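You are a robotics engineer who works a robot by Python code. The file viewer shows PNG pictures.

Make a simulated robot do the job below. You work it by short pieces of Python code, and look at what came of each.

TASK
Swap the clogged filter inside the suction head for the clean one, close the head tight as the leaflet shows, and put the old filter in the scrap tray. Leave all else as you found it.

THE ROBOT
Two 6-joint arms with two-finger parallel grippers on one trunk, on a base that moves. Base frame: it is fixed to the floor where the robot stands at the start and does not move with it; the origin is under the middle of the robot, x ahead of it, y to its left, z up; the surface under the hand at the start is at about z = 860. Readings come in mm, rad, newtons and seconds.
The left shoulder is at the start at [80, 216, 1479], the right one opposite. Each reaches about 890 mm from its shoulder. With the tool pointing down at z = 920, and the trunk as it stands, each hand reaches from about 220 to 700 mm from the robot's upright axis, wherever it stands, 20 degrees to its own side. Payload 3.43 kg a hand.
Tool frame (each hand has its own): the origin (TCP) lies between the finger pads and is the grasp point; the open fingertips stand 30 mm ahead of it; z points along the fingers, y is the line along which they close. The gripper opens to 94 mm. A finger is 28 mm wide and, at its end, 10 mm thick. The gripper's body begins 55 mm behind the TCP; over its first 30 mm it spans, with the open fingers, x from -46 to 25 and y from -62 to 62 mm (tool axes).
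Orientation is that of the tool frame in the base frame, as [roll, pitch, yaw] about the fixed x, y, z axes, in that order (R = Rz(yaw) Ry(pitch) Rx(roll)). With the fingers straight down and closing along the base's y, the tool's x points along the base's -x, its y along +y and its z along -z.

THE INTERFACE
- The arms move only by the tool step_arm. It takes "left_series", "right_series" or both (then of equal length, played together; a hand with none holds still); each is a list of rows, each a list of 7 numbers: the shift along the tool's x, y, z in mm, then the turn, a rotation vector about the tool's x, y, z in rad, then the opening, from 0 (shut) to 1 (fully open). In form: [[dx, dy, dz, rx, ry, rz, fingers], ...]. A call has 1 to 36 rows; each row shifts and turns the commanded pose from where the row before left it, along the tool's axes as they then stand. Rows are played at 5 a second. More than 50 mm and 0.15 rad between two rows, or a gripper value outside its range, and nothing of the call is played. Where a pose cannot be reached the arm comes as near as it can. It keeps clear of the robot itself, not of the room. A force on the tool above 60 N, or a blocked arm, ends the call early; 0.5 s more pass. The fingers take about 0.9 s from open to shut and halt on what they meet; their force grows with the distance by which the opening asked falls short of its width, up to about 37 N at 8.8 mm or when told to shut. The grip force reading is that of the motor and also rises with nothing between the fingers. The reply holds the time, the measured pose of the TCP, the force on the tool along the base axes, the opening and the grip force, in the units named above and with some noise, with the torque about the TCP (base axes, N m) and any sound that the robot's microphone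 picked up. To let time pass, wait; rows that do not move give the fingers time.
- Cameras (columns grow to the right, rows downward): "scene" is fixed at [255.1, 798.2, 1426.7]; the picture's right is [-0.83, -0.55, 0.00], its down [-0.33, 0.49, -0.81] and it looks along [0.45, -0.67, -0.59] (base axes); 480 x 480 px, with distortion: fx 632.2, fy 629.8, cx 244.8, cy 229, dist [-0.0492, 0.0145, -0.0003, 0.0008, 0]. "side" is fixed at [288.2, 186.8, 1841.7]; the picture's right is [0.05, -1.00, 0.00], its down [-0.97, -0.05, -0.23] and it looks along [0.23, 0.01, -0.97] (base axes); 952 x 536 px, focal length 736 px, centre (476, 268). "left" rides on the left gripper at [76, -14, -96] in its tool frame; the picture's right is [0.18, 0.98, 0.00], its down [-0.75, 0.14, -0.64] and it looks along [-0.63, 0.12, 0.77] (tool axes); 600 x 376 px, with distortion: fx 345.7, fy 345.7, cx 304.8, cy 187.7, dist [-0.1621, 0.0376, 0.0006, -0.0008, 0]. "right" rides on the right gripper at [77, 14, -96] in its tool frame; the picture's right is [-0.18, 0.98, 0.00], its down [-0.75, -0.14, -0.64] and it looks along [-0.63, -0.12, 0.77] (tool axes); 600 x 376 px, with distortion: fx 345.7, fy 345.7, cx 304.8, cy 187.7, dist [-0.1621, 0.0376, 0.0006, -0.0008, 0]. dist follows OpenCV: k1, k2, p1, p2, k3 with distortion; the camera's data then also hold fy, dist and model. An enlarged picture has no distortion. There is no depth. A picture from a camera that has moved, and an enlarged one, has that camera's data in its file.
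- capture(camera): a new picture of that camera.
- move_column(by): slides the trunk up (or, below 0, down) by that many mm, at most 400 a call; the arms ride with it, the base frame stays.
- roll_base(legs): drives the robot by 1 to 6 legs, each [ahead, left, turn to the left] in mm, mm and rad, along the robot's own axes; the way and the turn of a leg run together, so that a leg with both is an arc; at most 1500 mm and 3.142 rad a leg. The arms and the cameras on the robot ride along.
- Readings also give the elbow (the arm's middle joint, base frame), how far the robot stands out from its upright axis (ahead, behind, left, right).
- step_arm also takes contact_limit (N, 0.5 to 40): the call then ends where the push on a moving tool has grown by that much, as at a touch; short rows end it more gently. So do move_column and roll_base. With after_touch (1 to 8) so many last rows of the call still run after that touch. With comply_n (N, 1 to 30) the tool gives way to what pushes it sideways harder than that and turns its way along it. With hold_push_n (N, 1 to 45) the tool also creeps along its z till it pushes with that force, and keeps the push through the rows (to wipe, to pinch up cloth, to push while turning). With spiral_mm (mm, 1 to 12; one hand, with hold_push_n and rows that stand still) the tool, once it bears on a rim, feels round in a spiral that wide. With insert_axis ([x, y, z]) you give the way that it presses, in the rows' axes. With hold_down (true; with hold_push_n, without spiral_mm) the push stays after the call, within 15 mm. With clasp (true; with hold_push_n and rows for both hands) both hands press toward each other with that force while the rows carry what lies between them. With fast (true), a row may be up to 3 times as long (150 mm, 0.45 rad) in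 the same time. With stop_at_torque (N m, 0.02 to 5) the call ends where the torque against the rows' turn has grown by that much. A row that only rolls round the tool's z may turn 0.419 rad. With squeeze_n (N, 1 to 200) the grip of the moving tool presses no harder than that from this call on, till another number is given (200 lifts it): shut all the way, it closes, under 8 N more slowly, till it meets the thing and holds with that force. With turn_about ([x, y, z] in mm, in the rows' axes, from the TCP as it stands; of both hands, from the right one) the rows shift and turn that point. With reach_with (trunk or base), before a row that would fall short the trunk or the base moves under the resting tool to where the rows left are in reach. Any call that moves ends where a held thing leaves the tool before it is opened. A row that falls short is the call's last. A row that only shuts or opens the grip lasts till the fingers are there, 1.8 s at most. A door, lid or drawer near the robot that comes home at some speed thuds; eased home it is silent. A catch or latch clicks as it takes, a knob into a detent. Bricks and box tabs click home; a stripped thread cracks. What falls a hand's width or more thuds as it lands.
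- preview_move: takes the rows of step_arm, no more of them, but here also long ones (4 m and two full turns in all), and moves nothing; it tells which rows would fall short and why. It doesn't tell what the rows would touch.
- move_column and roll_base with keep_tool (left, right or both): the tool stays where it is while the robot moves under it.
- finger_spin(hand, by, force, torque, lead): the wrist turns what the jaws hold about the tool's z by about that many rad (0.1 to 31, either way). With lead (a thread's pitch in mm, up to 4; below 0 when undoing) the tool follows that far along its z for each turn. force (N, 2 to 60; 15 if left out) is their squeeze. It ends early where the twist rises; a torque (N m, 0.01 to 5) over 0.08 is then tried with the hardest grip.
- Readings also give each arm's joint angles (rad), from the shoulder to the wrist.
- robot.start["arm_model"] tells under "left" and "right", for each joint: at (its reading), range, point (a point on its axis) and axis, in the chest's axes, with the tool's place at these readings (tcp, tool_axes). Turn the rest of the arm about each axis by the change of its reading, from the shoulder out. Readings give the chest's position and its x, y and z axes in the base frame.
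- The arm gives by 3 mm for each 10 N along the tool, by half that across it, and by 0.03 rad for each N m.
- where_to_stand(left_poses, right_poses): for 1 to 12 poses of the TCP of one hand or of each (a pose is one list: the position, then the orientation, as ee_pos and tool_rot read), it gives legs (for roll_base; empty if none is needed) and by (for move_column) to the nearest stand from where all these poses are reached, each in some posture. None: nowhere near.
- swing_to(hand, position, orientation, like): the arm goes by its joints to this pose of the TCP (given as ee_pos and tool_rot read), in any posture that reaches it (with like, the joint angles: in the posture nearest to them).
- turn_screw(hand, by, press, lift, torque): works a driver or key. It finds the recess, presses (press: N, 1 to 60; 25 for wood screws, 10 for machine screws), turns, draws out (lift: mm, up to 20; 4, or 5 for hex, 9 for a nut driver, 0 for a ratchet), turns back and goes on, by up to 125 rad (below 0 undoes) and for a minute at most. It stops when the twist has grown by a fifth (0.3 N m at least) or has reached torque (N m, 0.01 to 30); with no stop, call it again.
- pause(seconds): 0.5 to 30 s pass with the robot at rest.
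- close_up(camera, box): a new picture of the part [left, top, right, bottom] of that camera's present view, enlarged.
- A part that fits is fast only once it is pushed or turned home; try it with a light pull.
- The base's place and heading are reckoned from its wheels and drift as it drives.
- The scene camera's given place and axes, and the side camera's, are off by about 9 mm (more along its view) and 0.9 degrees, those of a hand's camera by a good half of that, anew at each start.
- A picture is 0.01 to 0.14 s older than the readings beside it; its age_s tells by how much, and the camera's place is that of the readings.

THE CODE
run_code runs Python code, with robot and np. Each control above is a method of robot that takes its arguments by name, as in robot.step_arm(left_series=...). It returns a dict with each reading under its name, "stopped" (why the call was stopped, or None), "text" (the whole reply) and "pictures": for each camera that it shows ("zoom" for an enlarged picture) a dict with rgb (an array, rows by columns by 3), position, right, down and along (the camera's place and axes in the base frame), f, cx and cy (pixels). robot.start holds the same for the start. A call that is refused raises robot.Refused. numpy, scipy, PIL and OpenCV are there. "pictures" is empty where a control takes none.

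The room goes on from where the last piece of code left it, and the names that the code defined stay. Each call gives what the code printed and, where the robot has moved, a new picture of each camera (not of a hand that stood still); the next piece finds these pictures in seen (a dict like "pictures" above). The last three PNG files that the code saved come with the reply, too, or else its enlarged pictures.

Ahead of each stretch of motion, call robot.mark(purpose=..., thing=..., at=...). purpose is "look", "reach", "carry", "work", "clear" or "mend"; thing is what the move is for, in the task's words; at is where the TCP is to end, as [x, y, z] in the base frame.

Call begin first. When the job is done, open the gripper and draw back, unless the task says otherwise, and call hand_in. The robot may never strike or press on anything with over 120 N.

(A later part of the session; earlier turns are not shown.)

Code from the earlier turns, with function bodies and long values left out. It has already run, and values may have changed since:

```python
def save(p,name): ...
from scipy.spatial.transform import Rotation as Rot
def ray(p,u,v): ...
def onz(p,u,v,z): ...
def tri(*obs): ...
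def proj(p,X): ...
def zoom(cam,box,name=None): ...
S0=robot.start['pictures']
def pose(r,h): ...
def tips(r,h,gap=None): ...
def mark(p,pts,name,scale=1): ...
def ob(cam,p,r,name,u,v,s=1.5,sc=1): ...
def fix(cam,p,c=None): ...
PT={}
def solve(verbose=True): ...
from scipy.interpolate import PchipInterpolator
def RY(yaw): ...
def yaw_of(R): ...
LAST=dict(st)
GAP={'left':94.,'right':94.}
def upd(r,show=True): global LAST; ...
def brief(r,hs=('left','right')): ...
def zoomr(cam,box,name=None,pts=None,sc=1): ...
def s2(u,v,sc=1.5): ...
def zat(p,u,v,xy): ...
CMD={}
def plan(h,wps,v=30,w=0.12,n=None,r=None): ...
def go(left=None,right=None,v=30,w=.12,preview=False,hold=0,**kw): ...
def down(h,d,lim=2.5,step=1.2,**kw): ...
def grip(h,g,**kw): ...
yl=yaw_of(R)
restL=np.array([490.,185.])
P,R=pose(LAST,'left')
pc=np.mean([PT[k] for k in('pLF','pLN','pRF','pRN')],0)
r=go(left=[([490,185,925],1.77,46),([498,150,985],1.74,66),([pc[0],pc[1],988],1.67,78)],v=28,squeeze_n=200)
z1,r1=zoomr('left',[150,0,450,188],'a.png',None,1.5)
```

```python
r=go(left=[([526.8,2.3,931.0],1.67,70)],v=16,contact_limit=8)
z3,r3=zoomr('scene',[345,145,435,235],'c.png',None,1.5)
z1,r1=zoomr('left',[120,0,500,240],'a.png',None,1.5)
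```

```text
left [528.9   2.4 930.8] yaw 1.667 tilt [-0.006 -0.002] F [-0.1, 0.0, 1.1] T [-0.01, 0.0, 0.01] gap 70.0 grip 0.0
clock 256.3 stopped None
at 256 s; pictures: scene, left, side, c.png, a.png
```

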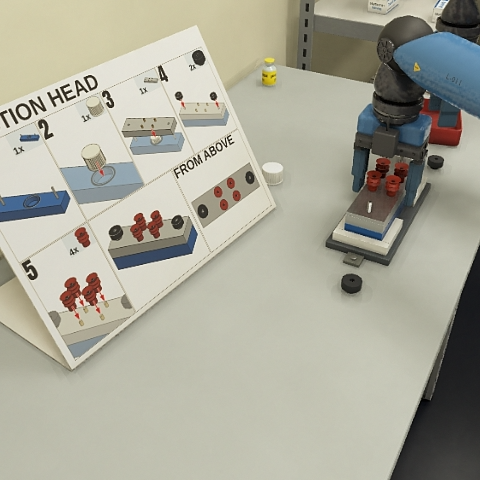

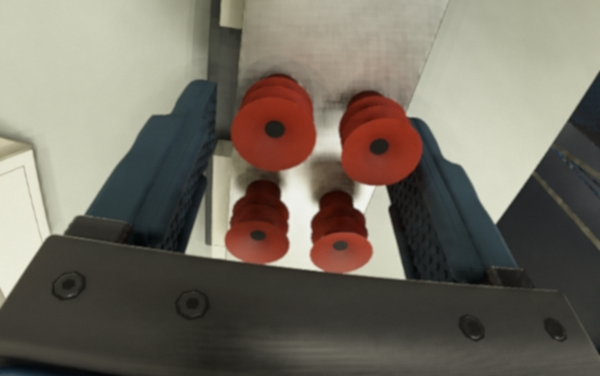

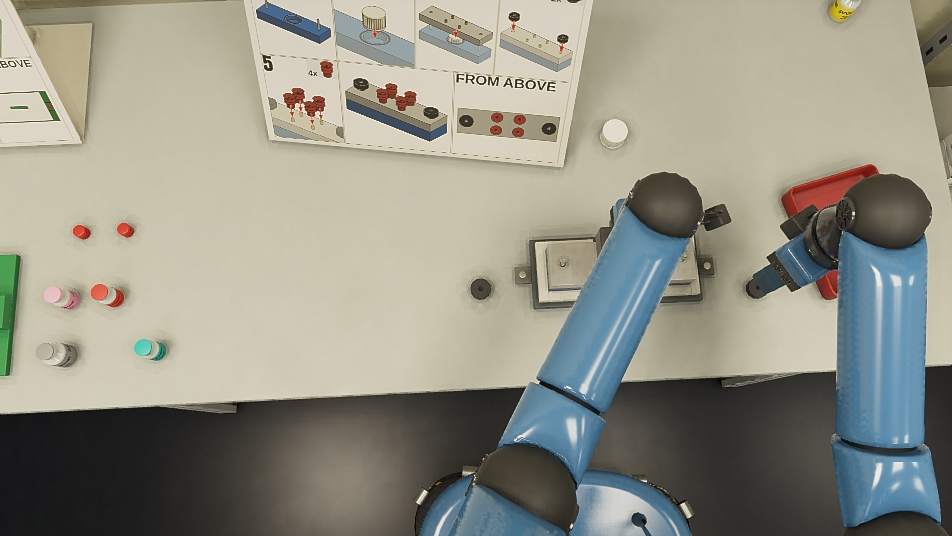

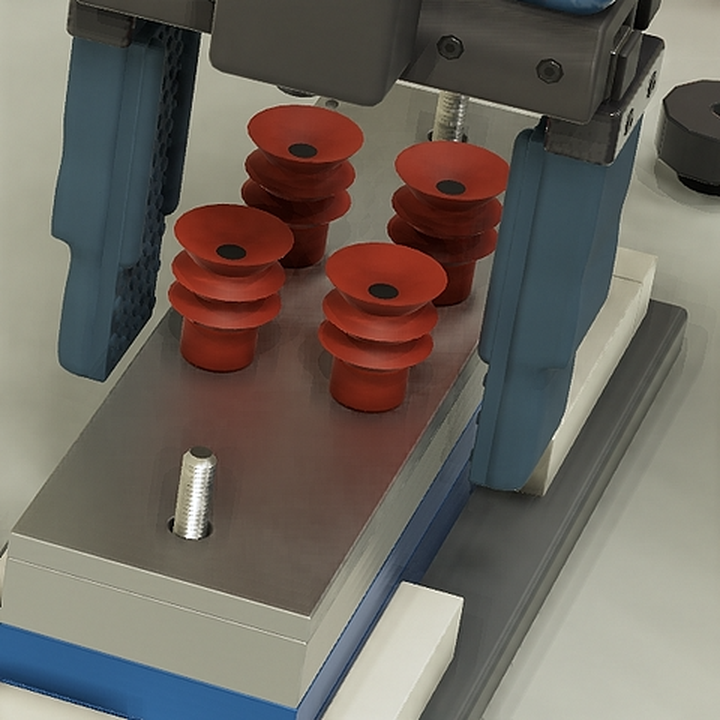

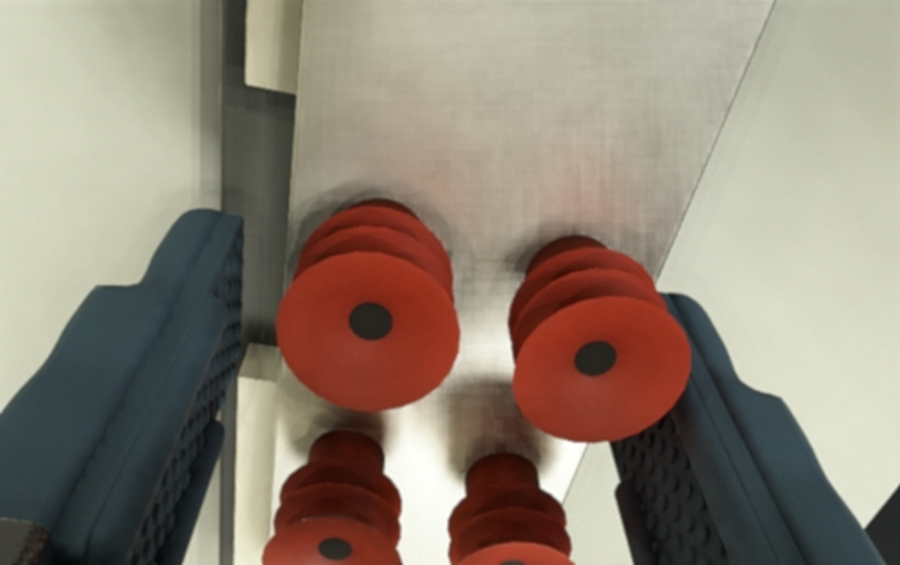

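```python
P,R=pose(r1,'left'); q=fix('left',z1)
cs=np.array([R.T@(onz(q,*s2(*uv),939.3)-P) for uv in [(370,321),(595,358),(335,548)]]); print(cs.round(1))
r=go(left=[([526.0,2.3,931.0],1.669,0)],hold=3,squeeze_n=200)
z3,r3=zoomr('scene',[345,145,435,235],'c.png',None,1.5)
zP,rP=zoomr('left',[120,0,500,240],'a.png',None,1.5)
```

```text
[[ 22.2 -12.9  -8.3]
 [ 22.3  16.   -8.4]
 [-19.5 -12.7  -8.6]]
left [526.8   2.1 930.5] yaw 1.667 tilt [-0.006 -0.004] F [0.3, 0.1, 0.0] T [0.24, 0.14, 0.07] gap 56.0 grip 36.7
clock 258.3 stopped None
at 258 s; pictures: scene, left, side, c.png, a.png
```

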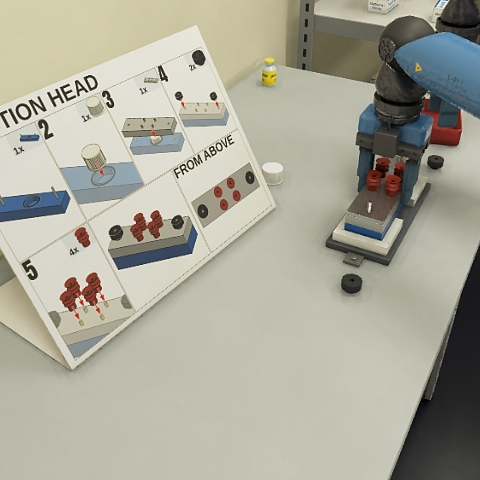

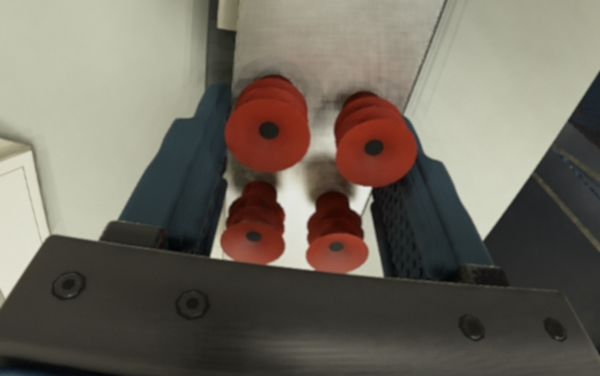

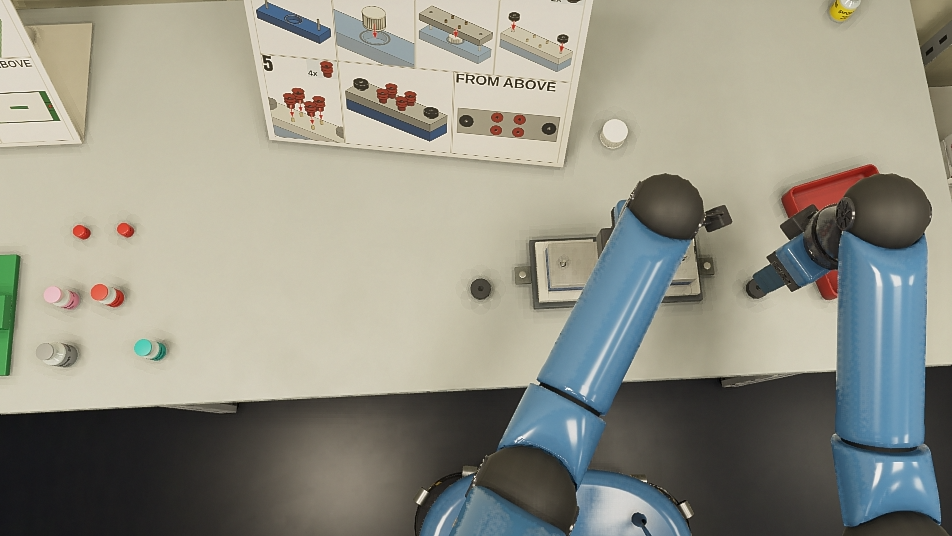

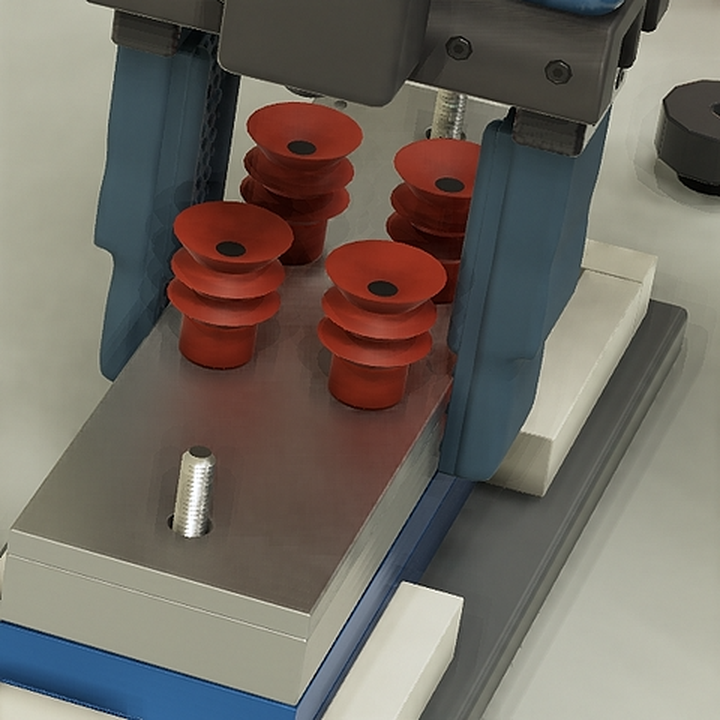

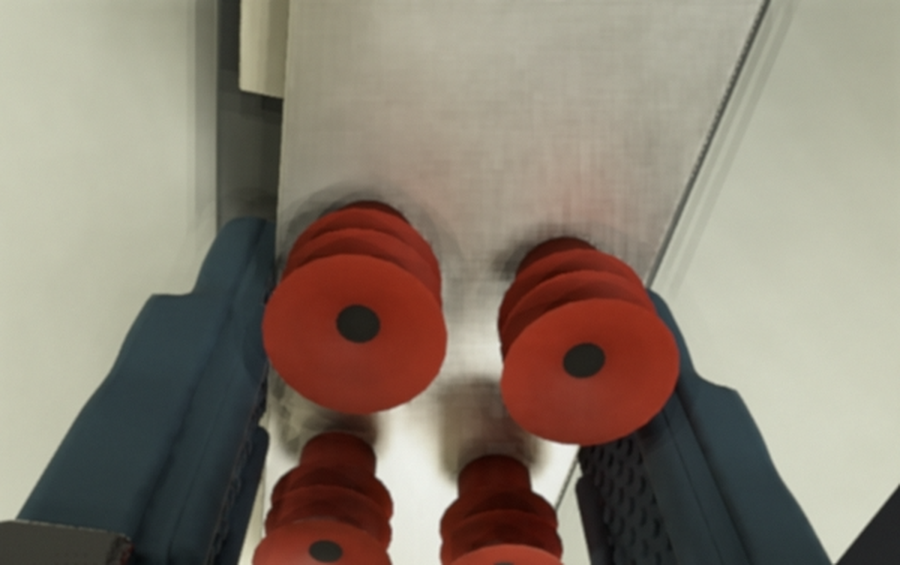

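```python
PLATE_CMD=(CMD['left'][0].copy(),CMD['left'][1].copy()); PLATE_MEAS=pose(LAST,'left')
zbase=zoom('scene',[320,140,440,260])
robot.mark(purpose='carry',thing='top plate of the suction head',at=[526.,2.,985.])
r=go(left=[([526.0,2.3,985.0],1.669,0)],v=8,contact_limit=18,hold=2)
print(r.get('left_mean force'), [l for l in r['text'].split('\n') if 'sound' in l or 'heard' in l])
z3,r3=zoomr('scene',[320,120,440,240],'c.png',None,1.5)
z1,r1=zoomr('left',[120,0,500,240],'a.png',None,1.5)
```

```text
left [526.1   3.1 985.4] yaw 1.668 tilt [-0.001 -0.005] F [1.3, -0.9, -5.0] T [0.01, -0.02, 0.01] gap 56.0 grip 36.7
clock 261.4 stopped None
[-0.01, 0.11, -5.31] []
at 261 s; pictures: scene, left, side, c.png, a.png
```

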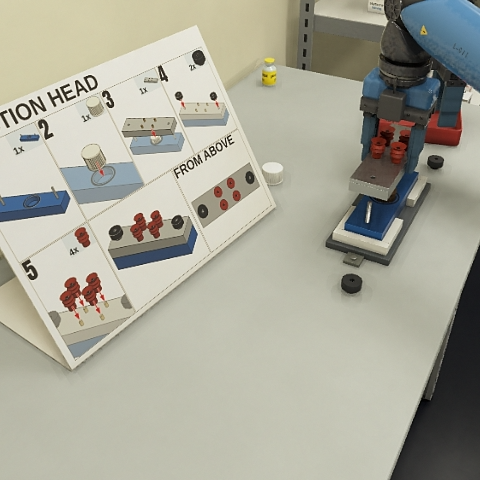

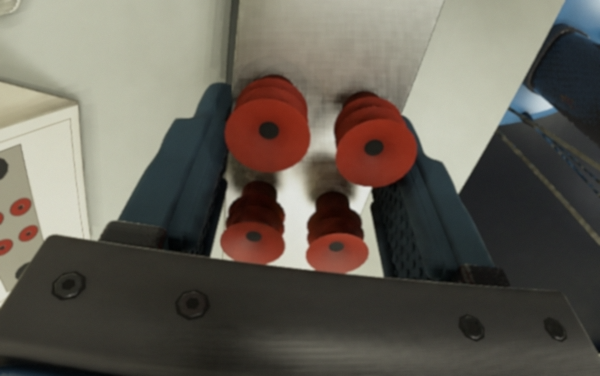

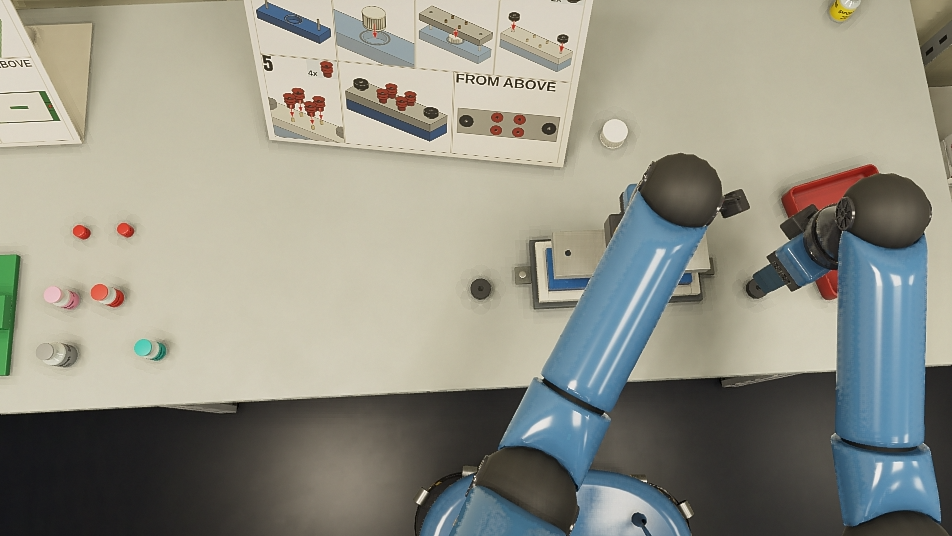

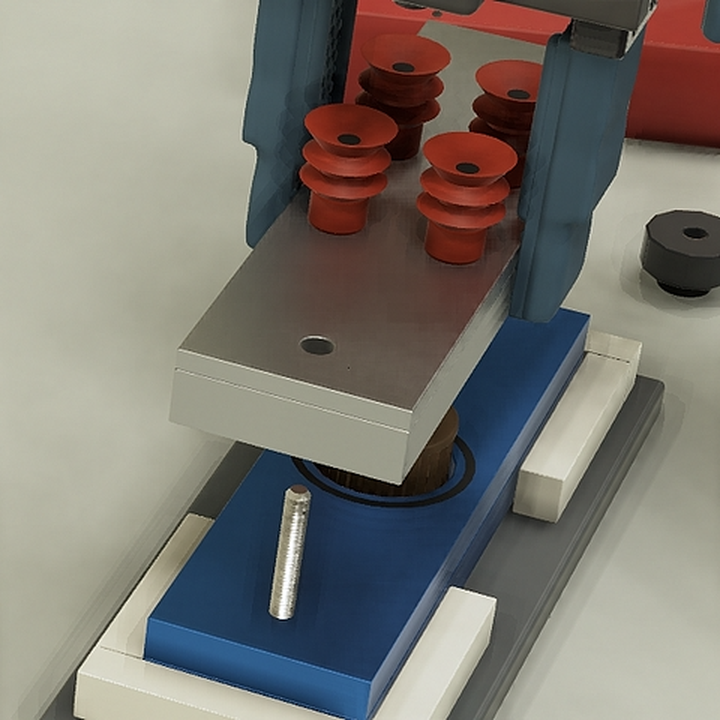

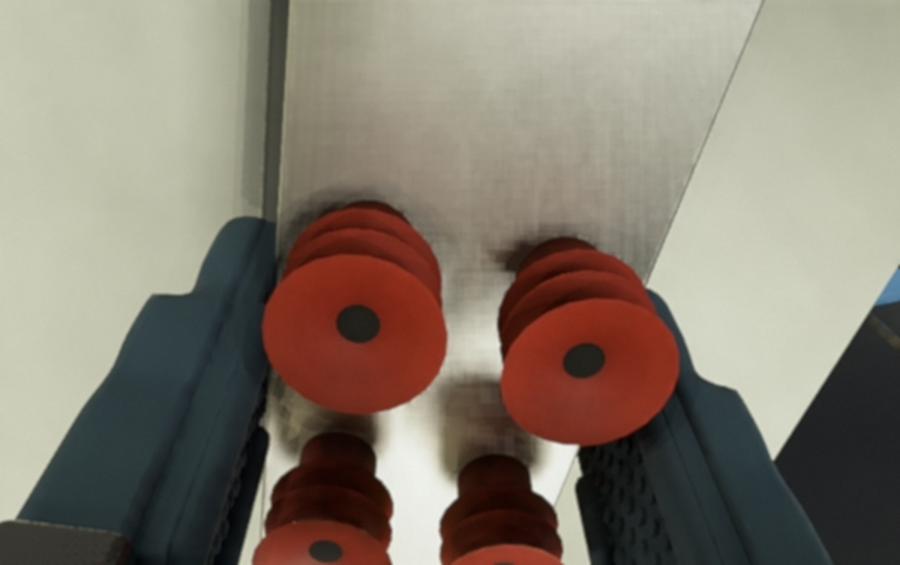

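```python
robot.mark(purpose='carry',thing='top plate of the suction head: hold it aside',at=[530.,270.,985.])
r=go(left=[([530,270,985.0],1.669,0)],v=30)
zs,rs=zoomr('side',[500,200,730,330],'b.png')
z3,r3=zoomr('scene',[345,160,425,240],'c.png',None,1.5)
zs2,rs2=zoomr('side',[540,215,700,305],'a.png')
```

```text
left [531.7 270.1 983.7] yaw 1.668 tilt [-0.002 -0.005] F [-0.4, -0.1, -4.7] T [0.01, 0.03, 0.0] gap 56.0 grip 36.7
clock 264.4 stopped None
at 264 s; pictures: scene, left, side, b.png, c.png, a.png
```

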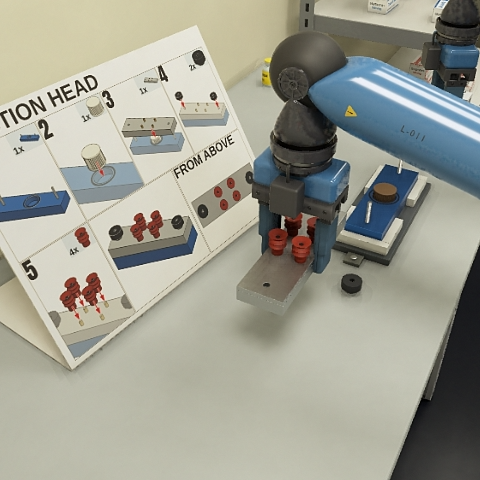

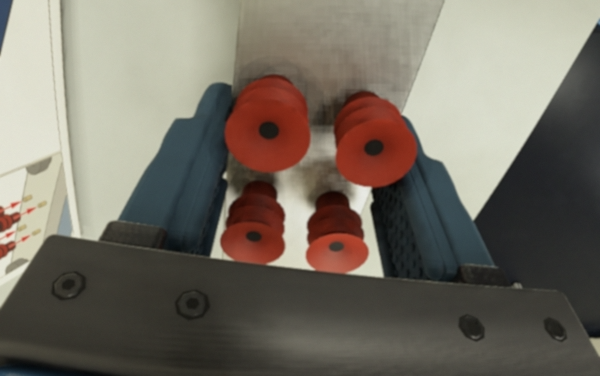

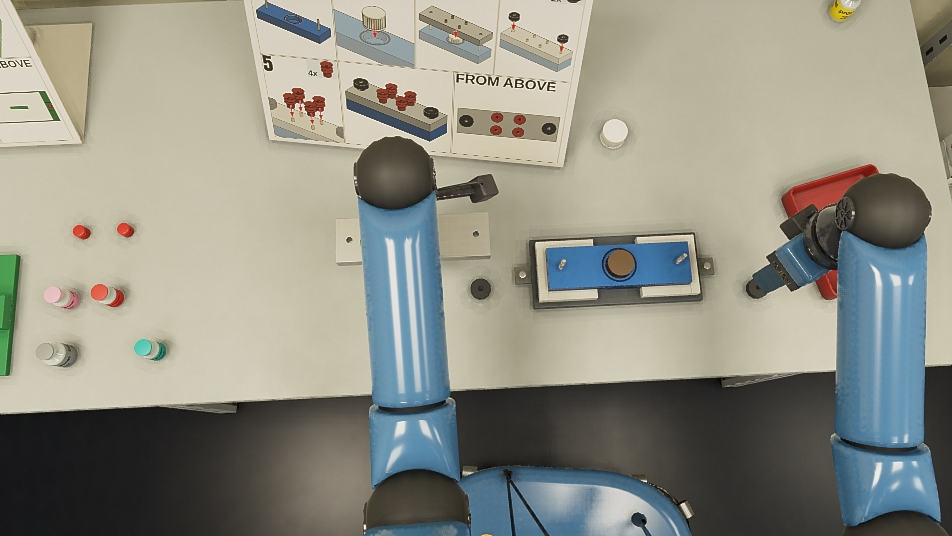

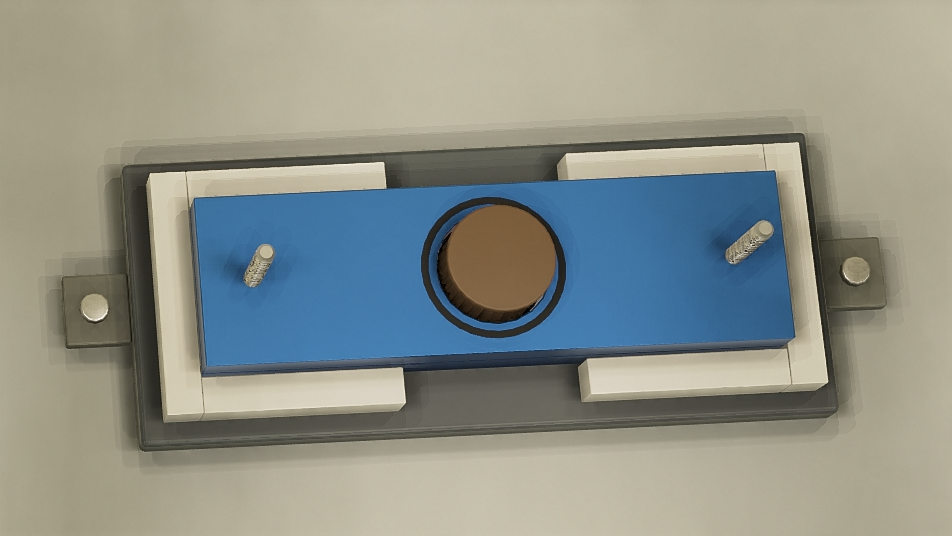

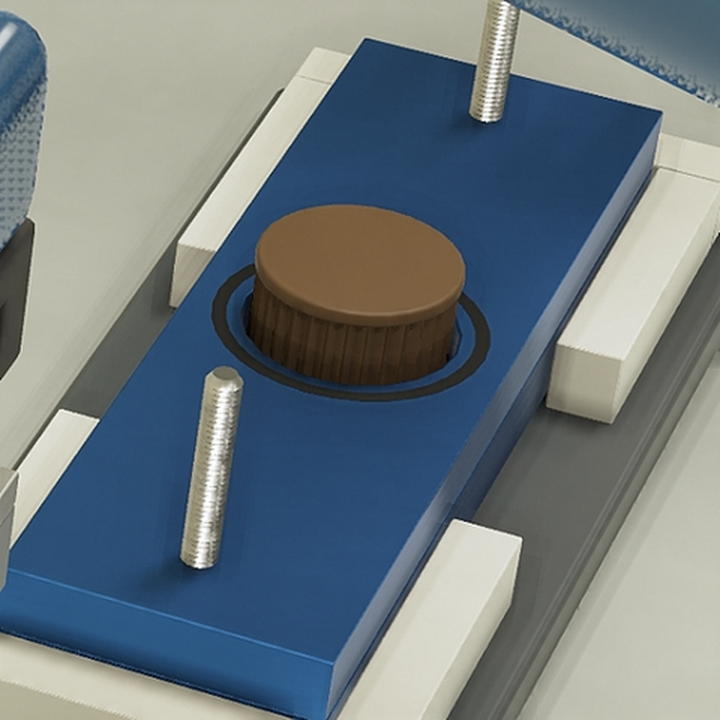

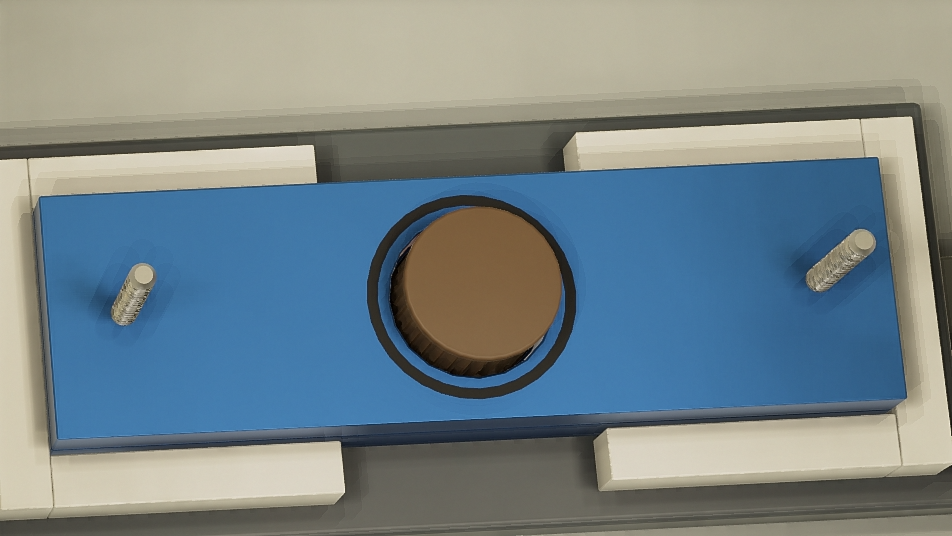

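```python
qs=fix('side',zs2); qc=fix('scene',z3)
print('old top',tri((qs,483,284),(qc,*s2(360,262))))
print('base RN',tri((qs,906,399),(qc,*s2(662,111))),'RF',tri((qs,878,158),(qc,*s2(364,39))),'LN',tri((qs,57,439),(qc,*s2(332,663))))
print('ring',onz(qs,471.5,297,896.5).round(1), 'ring dia',np.linalg.norm(onz(qs,367,297,896.5)-onz(qs,576,297,896.5)))
print('filter dia',np.linalg.norm(onz(qs,404,284,909)-onz(qs,562,284,909)),'pocket',np.linalg.norm(onz(qs,390,297,896.5)-onz(qs,471.5,297,896.5))*2)
print('studs',onz(qs,143,274,933).round(1),onz(qs,864,240,933).round(1))
ft=tri((qs,483,284),(qc,*s2(360,262)))[0]
P,R=pose(LAST,'right'); CMD['right']=(np.array([514.6,-189.7,986.0]),Rot.from_rotvec([-0.004,0,0]).as_matrix()@RY(0.598))
robot.mark(purpose='reach',thing='clogged filter',at=[float(ft[0]),float(ft[1]),929.])
r=go(right=[([524,-60,984],0.25,54),([ft[0],ft[1],962],0.1,54)],v=30)
z1,r1=zoomr('right',[190,40,430,190],'a.png',None,1.5)
z2,r2=zoomr('scene',[345,150,425,230],'c.png',None,1.5)
print((proj(fix('right',z1),ft)+.5)*1.5-.5)
```

```text
old top (array([527.7,   1.9, 909.1]), [0.1, 0.1])
base RN (array([509.2, -94.7, 896.3]), [0.1, 0.1]) RF (array([564.8, -89.5, 896. ]), [0.1, 0.1]) LN (array([490.7,  93.9, 896.5]), [0.1, 0.1])
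ring [527.6   2.  896.5] ring dia 46.78980014580084
filter dia 34.93307026074812 pocket 36.48913856154668
studs [520.   79.8 933. ] [535.4 -75.6 933. ]
right [528.5   2.9 961.7] yaw 0.106 tilt [-0.001 -0.001] F [-1.1, -0.2, 0.3] T [-0.01, -0.02, 0.0] gap 53.3 grip 0.0
clock 266.9 stopped None
[429.76144291 287.62792105]
at 267 s; pictures: scene, right, side, a.png, c.png
```

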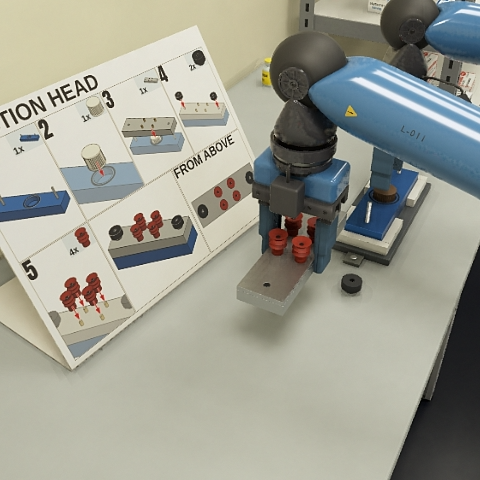

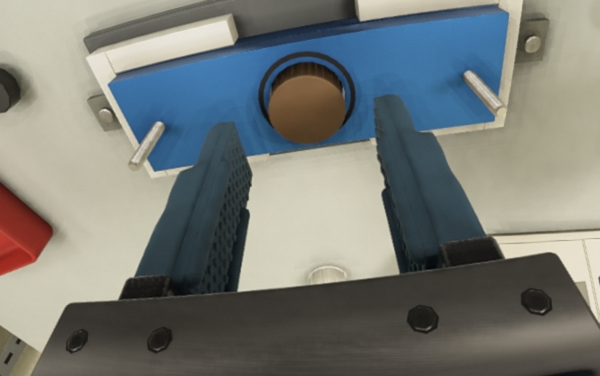

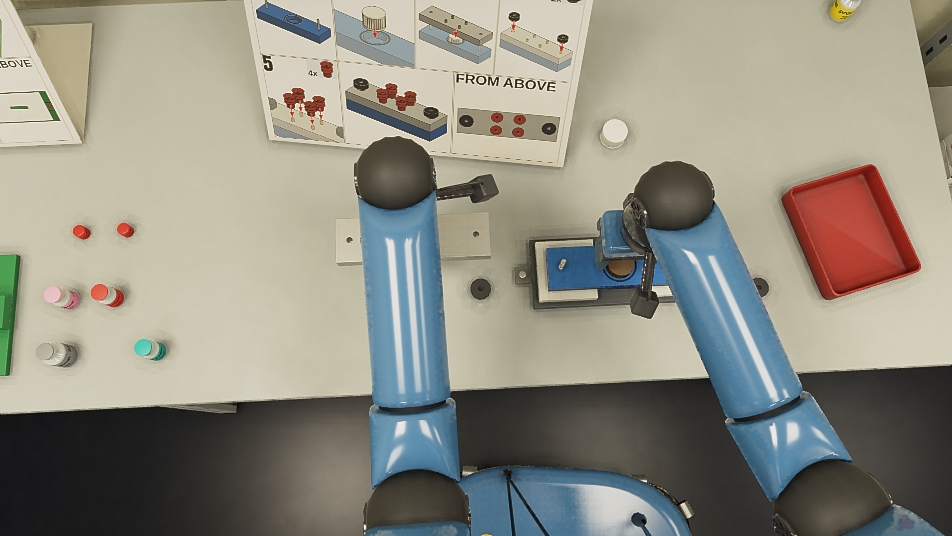

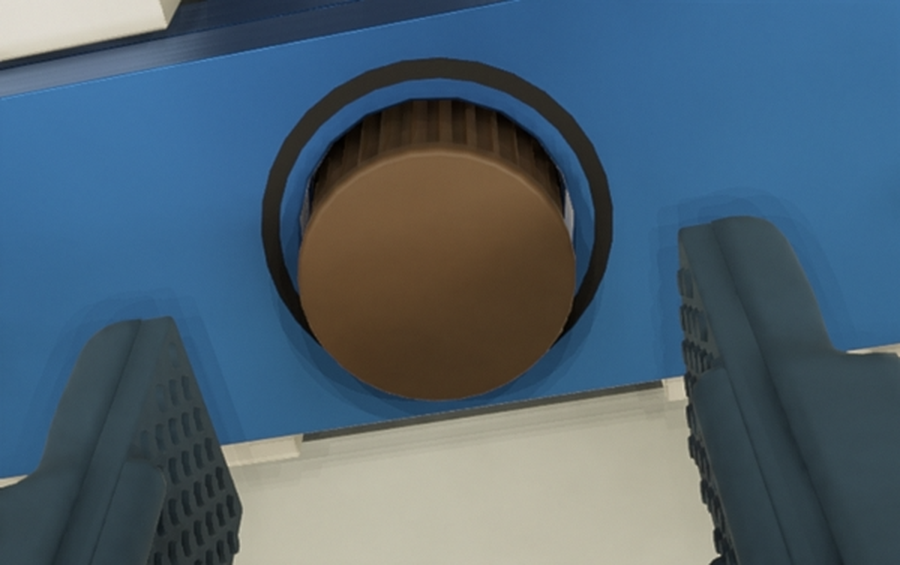

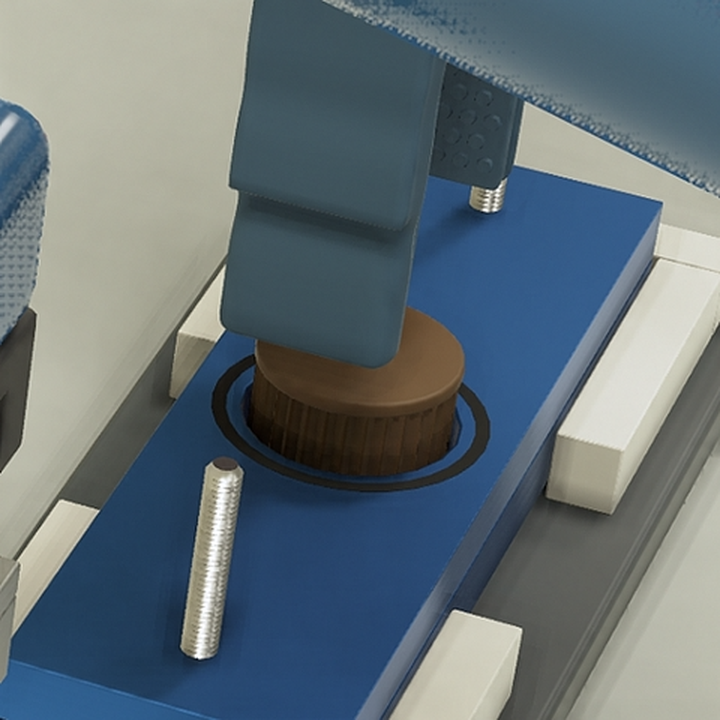

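```python
def circ(q,uvs,z,sc=1.5):
    V=np.array([onz(q,*s2(*uv,sc),z)[:2] for uv in uvs])
    s=np.linalg.lstsq(np.c_[2*V,np.ones(len(V))],(V**2).sum(1),rcond=None)[0]; c=s[:2]
    return c.round(2),round(float(np.sqrt(s[2]+c@c)),2)
q=fix('right',z1)
cf=circ(q,[(438,148),(299,280),(576,272),(440,400),(335,190),(540,190),(340,365),(540,360)],908.7); print(cf)
cr=circ(q,[(438,58),(262,225),(612,215),(300,115),(570,112),(280,308),(592,300)],896.5); print(cr)
xy=(cf[0]+cr[0]+ft[:2])/3-np.array([0.4,0.5]); print(xy)
r=go(right=[([*xy,929.5],0.1,48)],v=14,contact_limit=8)
if not r['stopped']:
    r=grip('right',0,squeeze_n=12)
    OLD_CMD=(CMD['right'][0].copy(),CMD['right'][1].copy()); OLD_MEAS=pose(LAST,'right')
    zO,rO=zoomr('right',[190,40,430,190],'b.png',None,1.5)
    robot.mark(purpose='carry',thing='clogged filter',at=[596.,-317.,912.])
    r=go(right=[([*xy,955],0.1,0)],v=10,contact_limit=10)
z1,r1=zoomr('right',[190,40,430,190],'a.png',None,1.5)
z2,r2=zoomr('scene',[345,150,425,230],'c.png',None,1.5)
```

```text
(array([527.43,   2.87]), 17.45)
(array([527.12,   2.56]), 23.61)
[527.01666667   1.94333333]
right [527.1   3.1 927. ] yaw 0.106 tilt [-0.004  0.004] F [0.2, -0.3, 0.0] T [0.0, 0.0, -0.01] gap 52.3 grip 0.0
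clock 268.9 stopped None
right [528.9   3.4 929.2] yaw 0.106 tilt [-0.002  0.003] F [-0.4, -0.5, 2.0] T [0.01, 0.03, 0.02] gap 34.0 grip 9.5
clock 270.6 stopped None
right [527.7   1.9 955.4] yaw 0.106 tilt [-0.002  0.003] F [0.3, -0.3, 0.0] T [-0.03, -0.03, -0.05] gap 34.0 grip 9.4
clock 273.0 stopped None
at 273 s; pictures: scene, right, side, b.png, a.png, c.png
```

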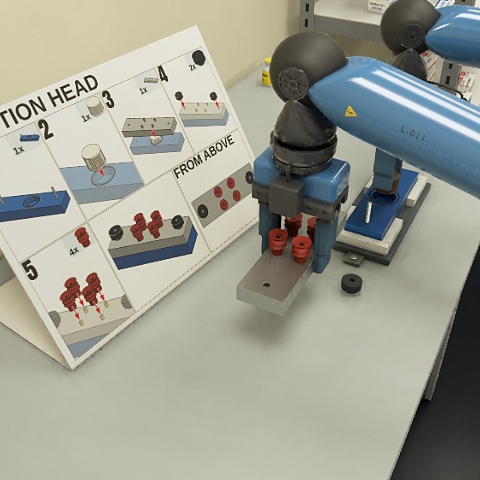

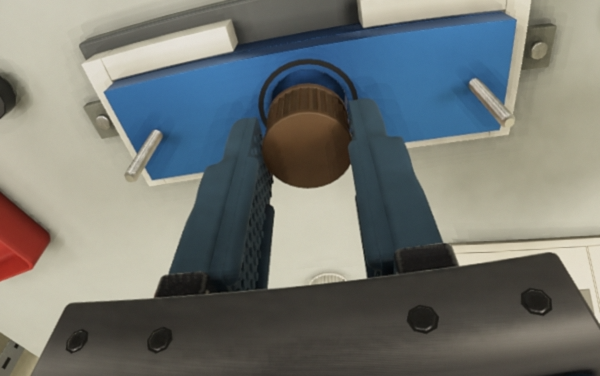

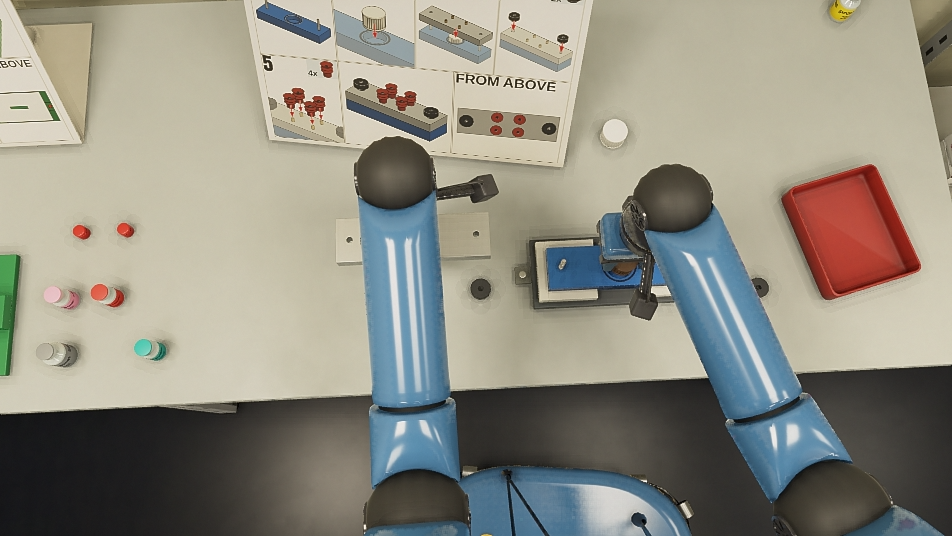

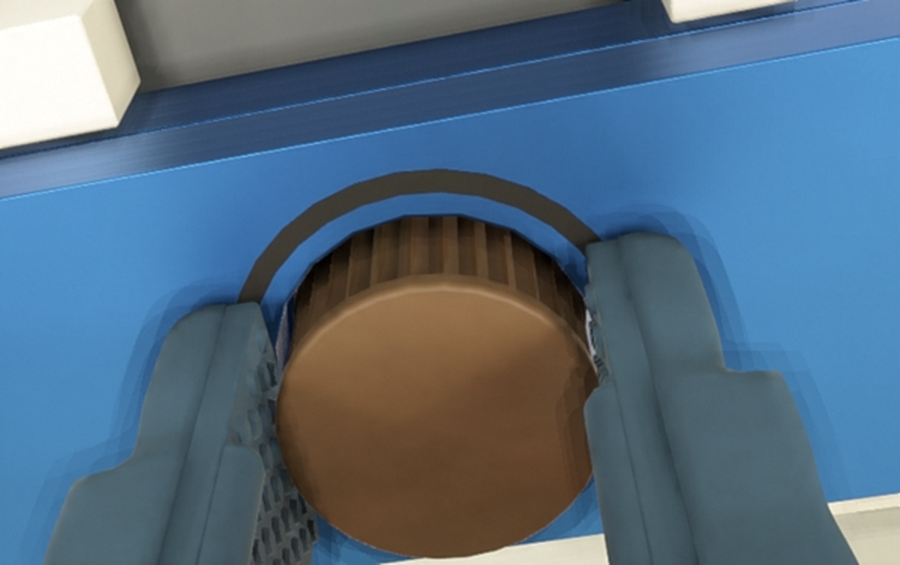

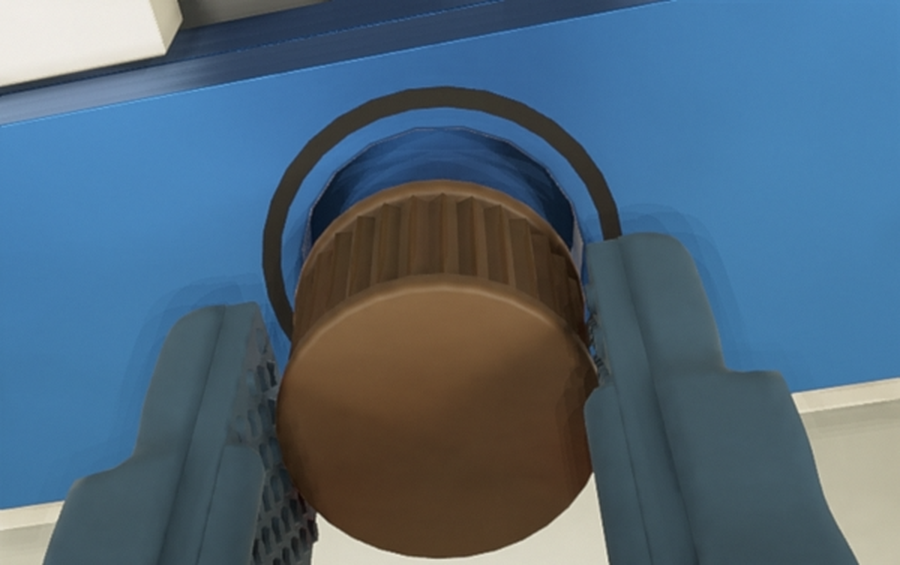

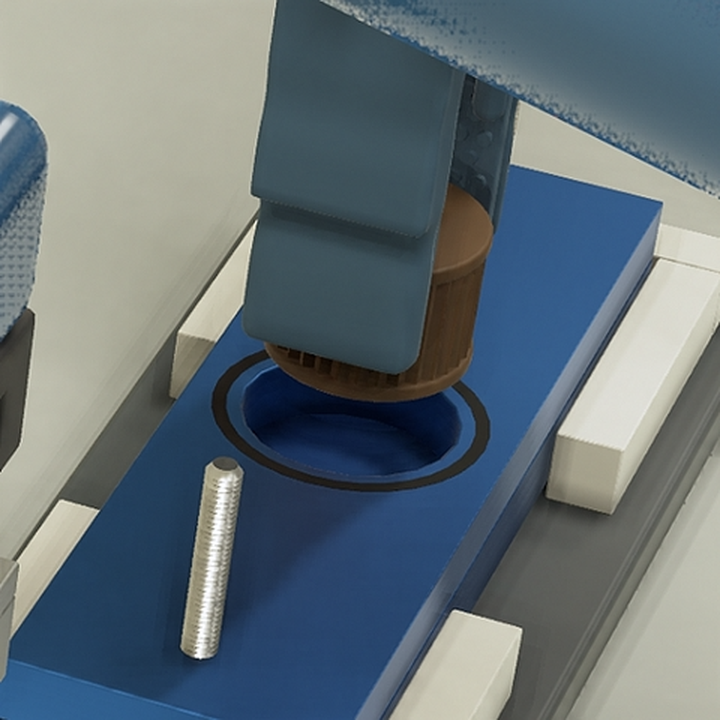

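```python
r=go(right=[([545,-18,994],0.08,0),([570,-150,996],0.0,0),([594,-300,965],-0.1,0),([596,-312,915],-0.1,0)],v=32)
r=down('right',14,lim=2.5,step=1.6)
z1,r1=zoomr('right',[100,0,520,260],'a.png',None,1.5)
```

```text
right [ 595.7 -312.9  915.3] yaw -0.101 tilt [0.001 0.002] F [0.7, -0.5, -0.1] T [-0.06, 0.0, 0.03] gap 34.0 grip 9.7
clock 276.8 stopped None
right [ 597.7 -312.2  906.4] yaw -0.101 tilt [0.001 0.002] F [-0.4, 0.2, 0.9] T [-0.01, -0.01, 0.05] gap 34.0 grip 9.6
clock 278.7 stopped stopped in row 7 (right hand): the force on the tool changed by as much as was asked; the commanded pose now lies on the row's line, as far along as the tool got
at 279 s; pictures: scene, right, side, a.png
```

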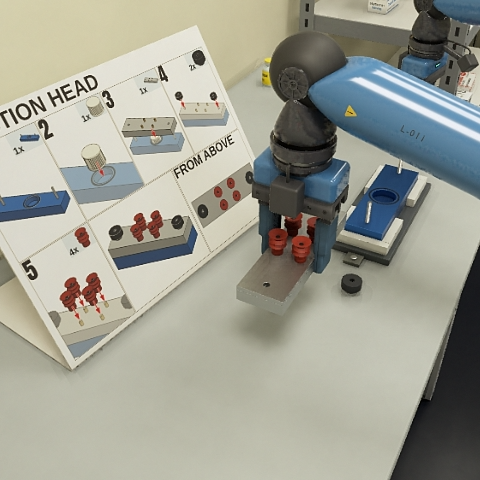

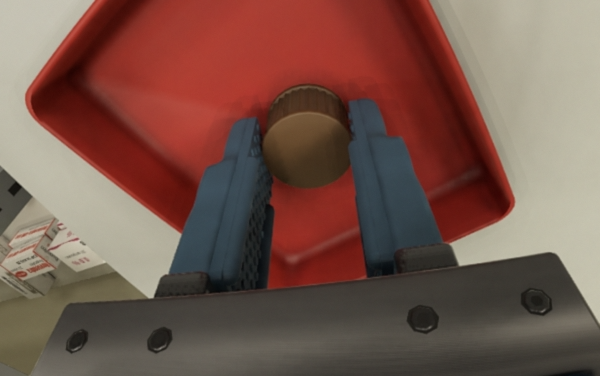

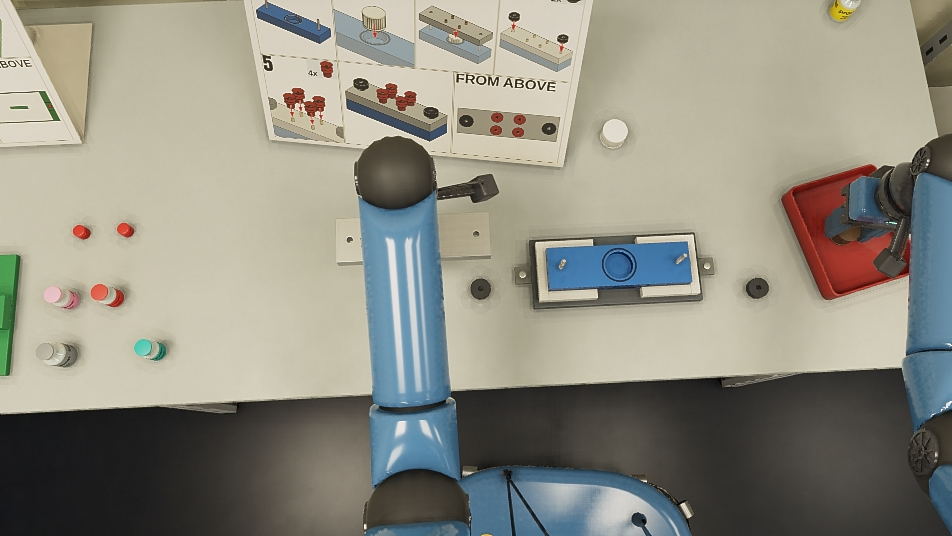

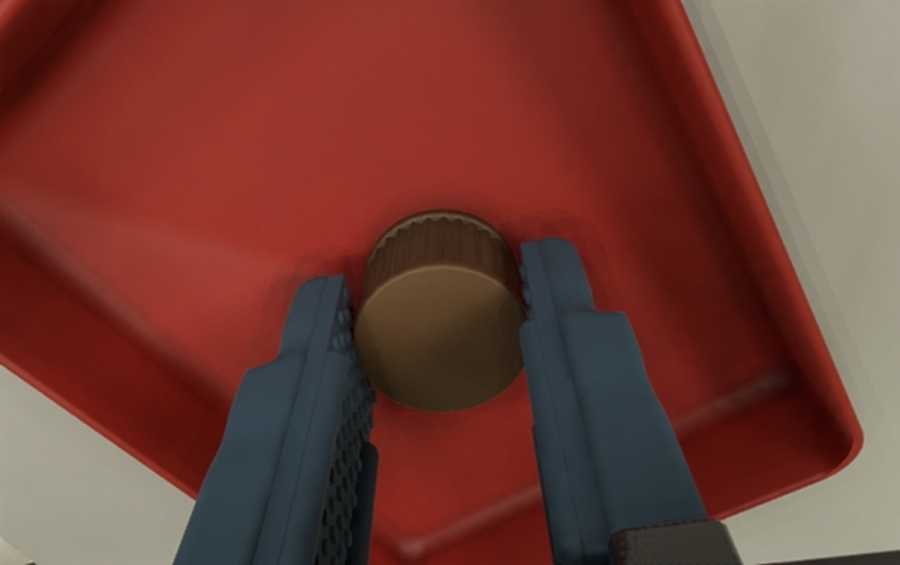

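```python
def PO(p,yaw): return [*map(float,p),*Rot.from_matrix(RY(yaw)).as_euler('xyz').tolist()]
L=np.array([PT[k] for k in('lLL','lRL','lRU','lfc','lsc','lLU')]); c=L.mean(0); n=np.linalg.svd(L-c)[2][2]; print('normal',n.round(3))
def onpl(p,u,v):
    o,d=ray(p,u,v); return o+d*((c-o)@n)/(d@n)
print('top right',onpl(fix('scene',S0['scene']),197,26).round(), 'edge',onpl(fix('side',S0['side']),592,0).round(),onpl(fix('side',S0['side']),563,166).round())
rp=[PO([725,6,905],1.6),PO([725,6,950],1.6),PO([527,2,929],1.6),PO([527,2,990],1.6),PO([510,-190,894],1.4),PO([510,-190,975],1.4),PO([535,-76,985],2.9)]
lp=[PO([530,270,985],1.67),PO([526,2,985],1.67),PO([526,2,930],1.67),PO([490,185,892],1.77),PO([490,185,970],1.77),PO([519,80,980],2.3)]
print(robot.where_to_stand(right_poses=rp[:2])['text'])
print(robot.where_to_stand(right_poses=rp,left_poses=lp)['text'])
go(right=[([596,-312,960],-0.1,52),([725,6,960],1.6,56),([725,6,905],1.6,56)],preview=True,v=45,w=.14)
```

```text
normal [-0.874  0.043  0.485]
top right [ 820.   72. 1126.] edge [ 797.   71. 1085.] [676.  77. 866.]
legs: [[225.0, 0.0, 0.0]]
by: -100.0
legs: [[225.0, 0.0, 0.0]]
by: 0.0
24 right hand would fall short: row 14, 15, 16, 17, 18, 19, 20, 22, 23, 24 (row 14: the arm is stretched; short by 8.0 mm and 0.035 rad; the last pose is in reach with the trunk moved by -300.0 mm; with reach_with the robot looks for a place from which the rows are in reach)
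at 279 s; pictures: scene, side
```

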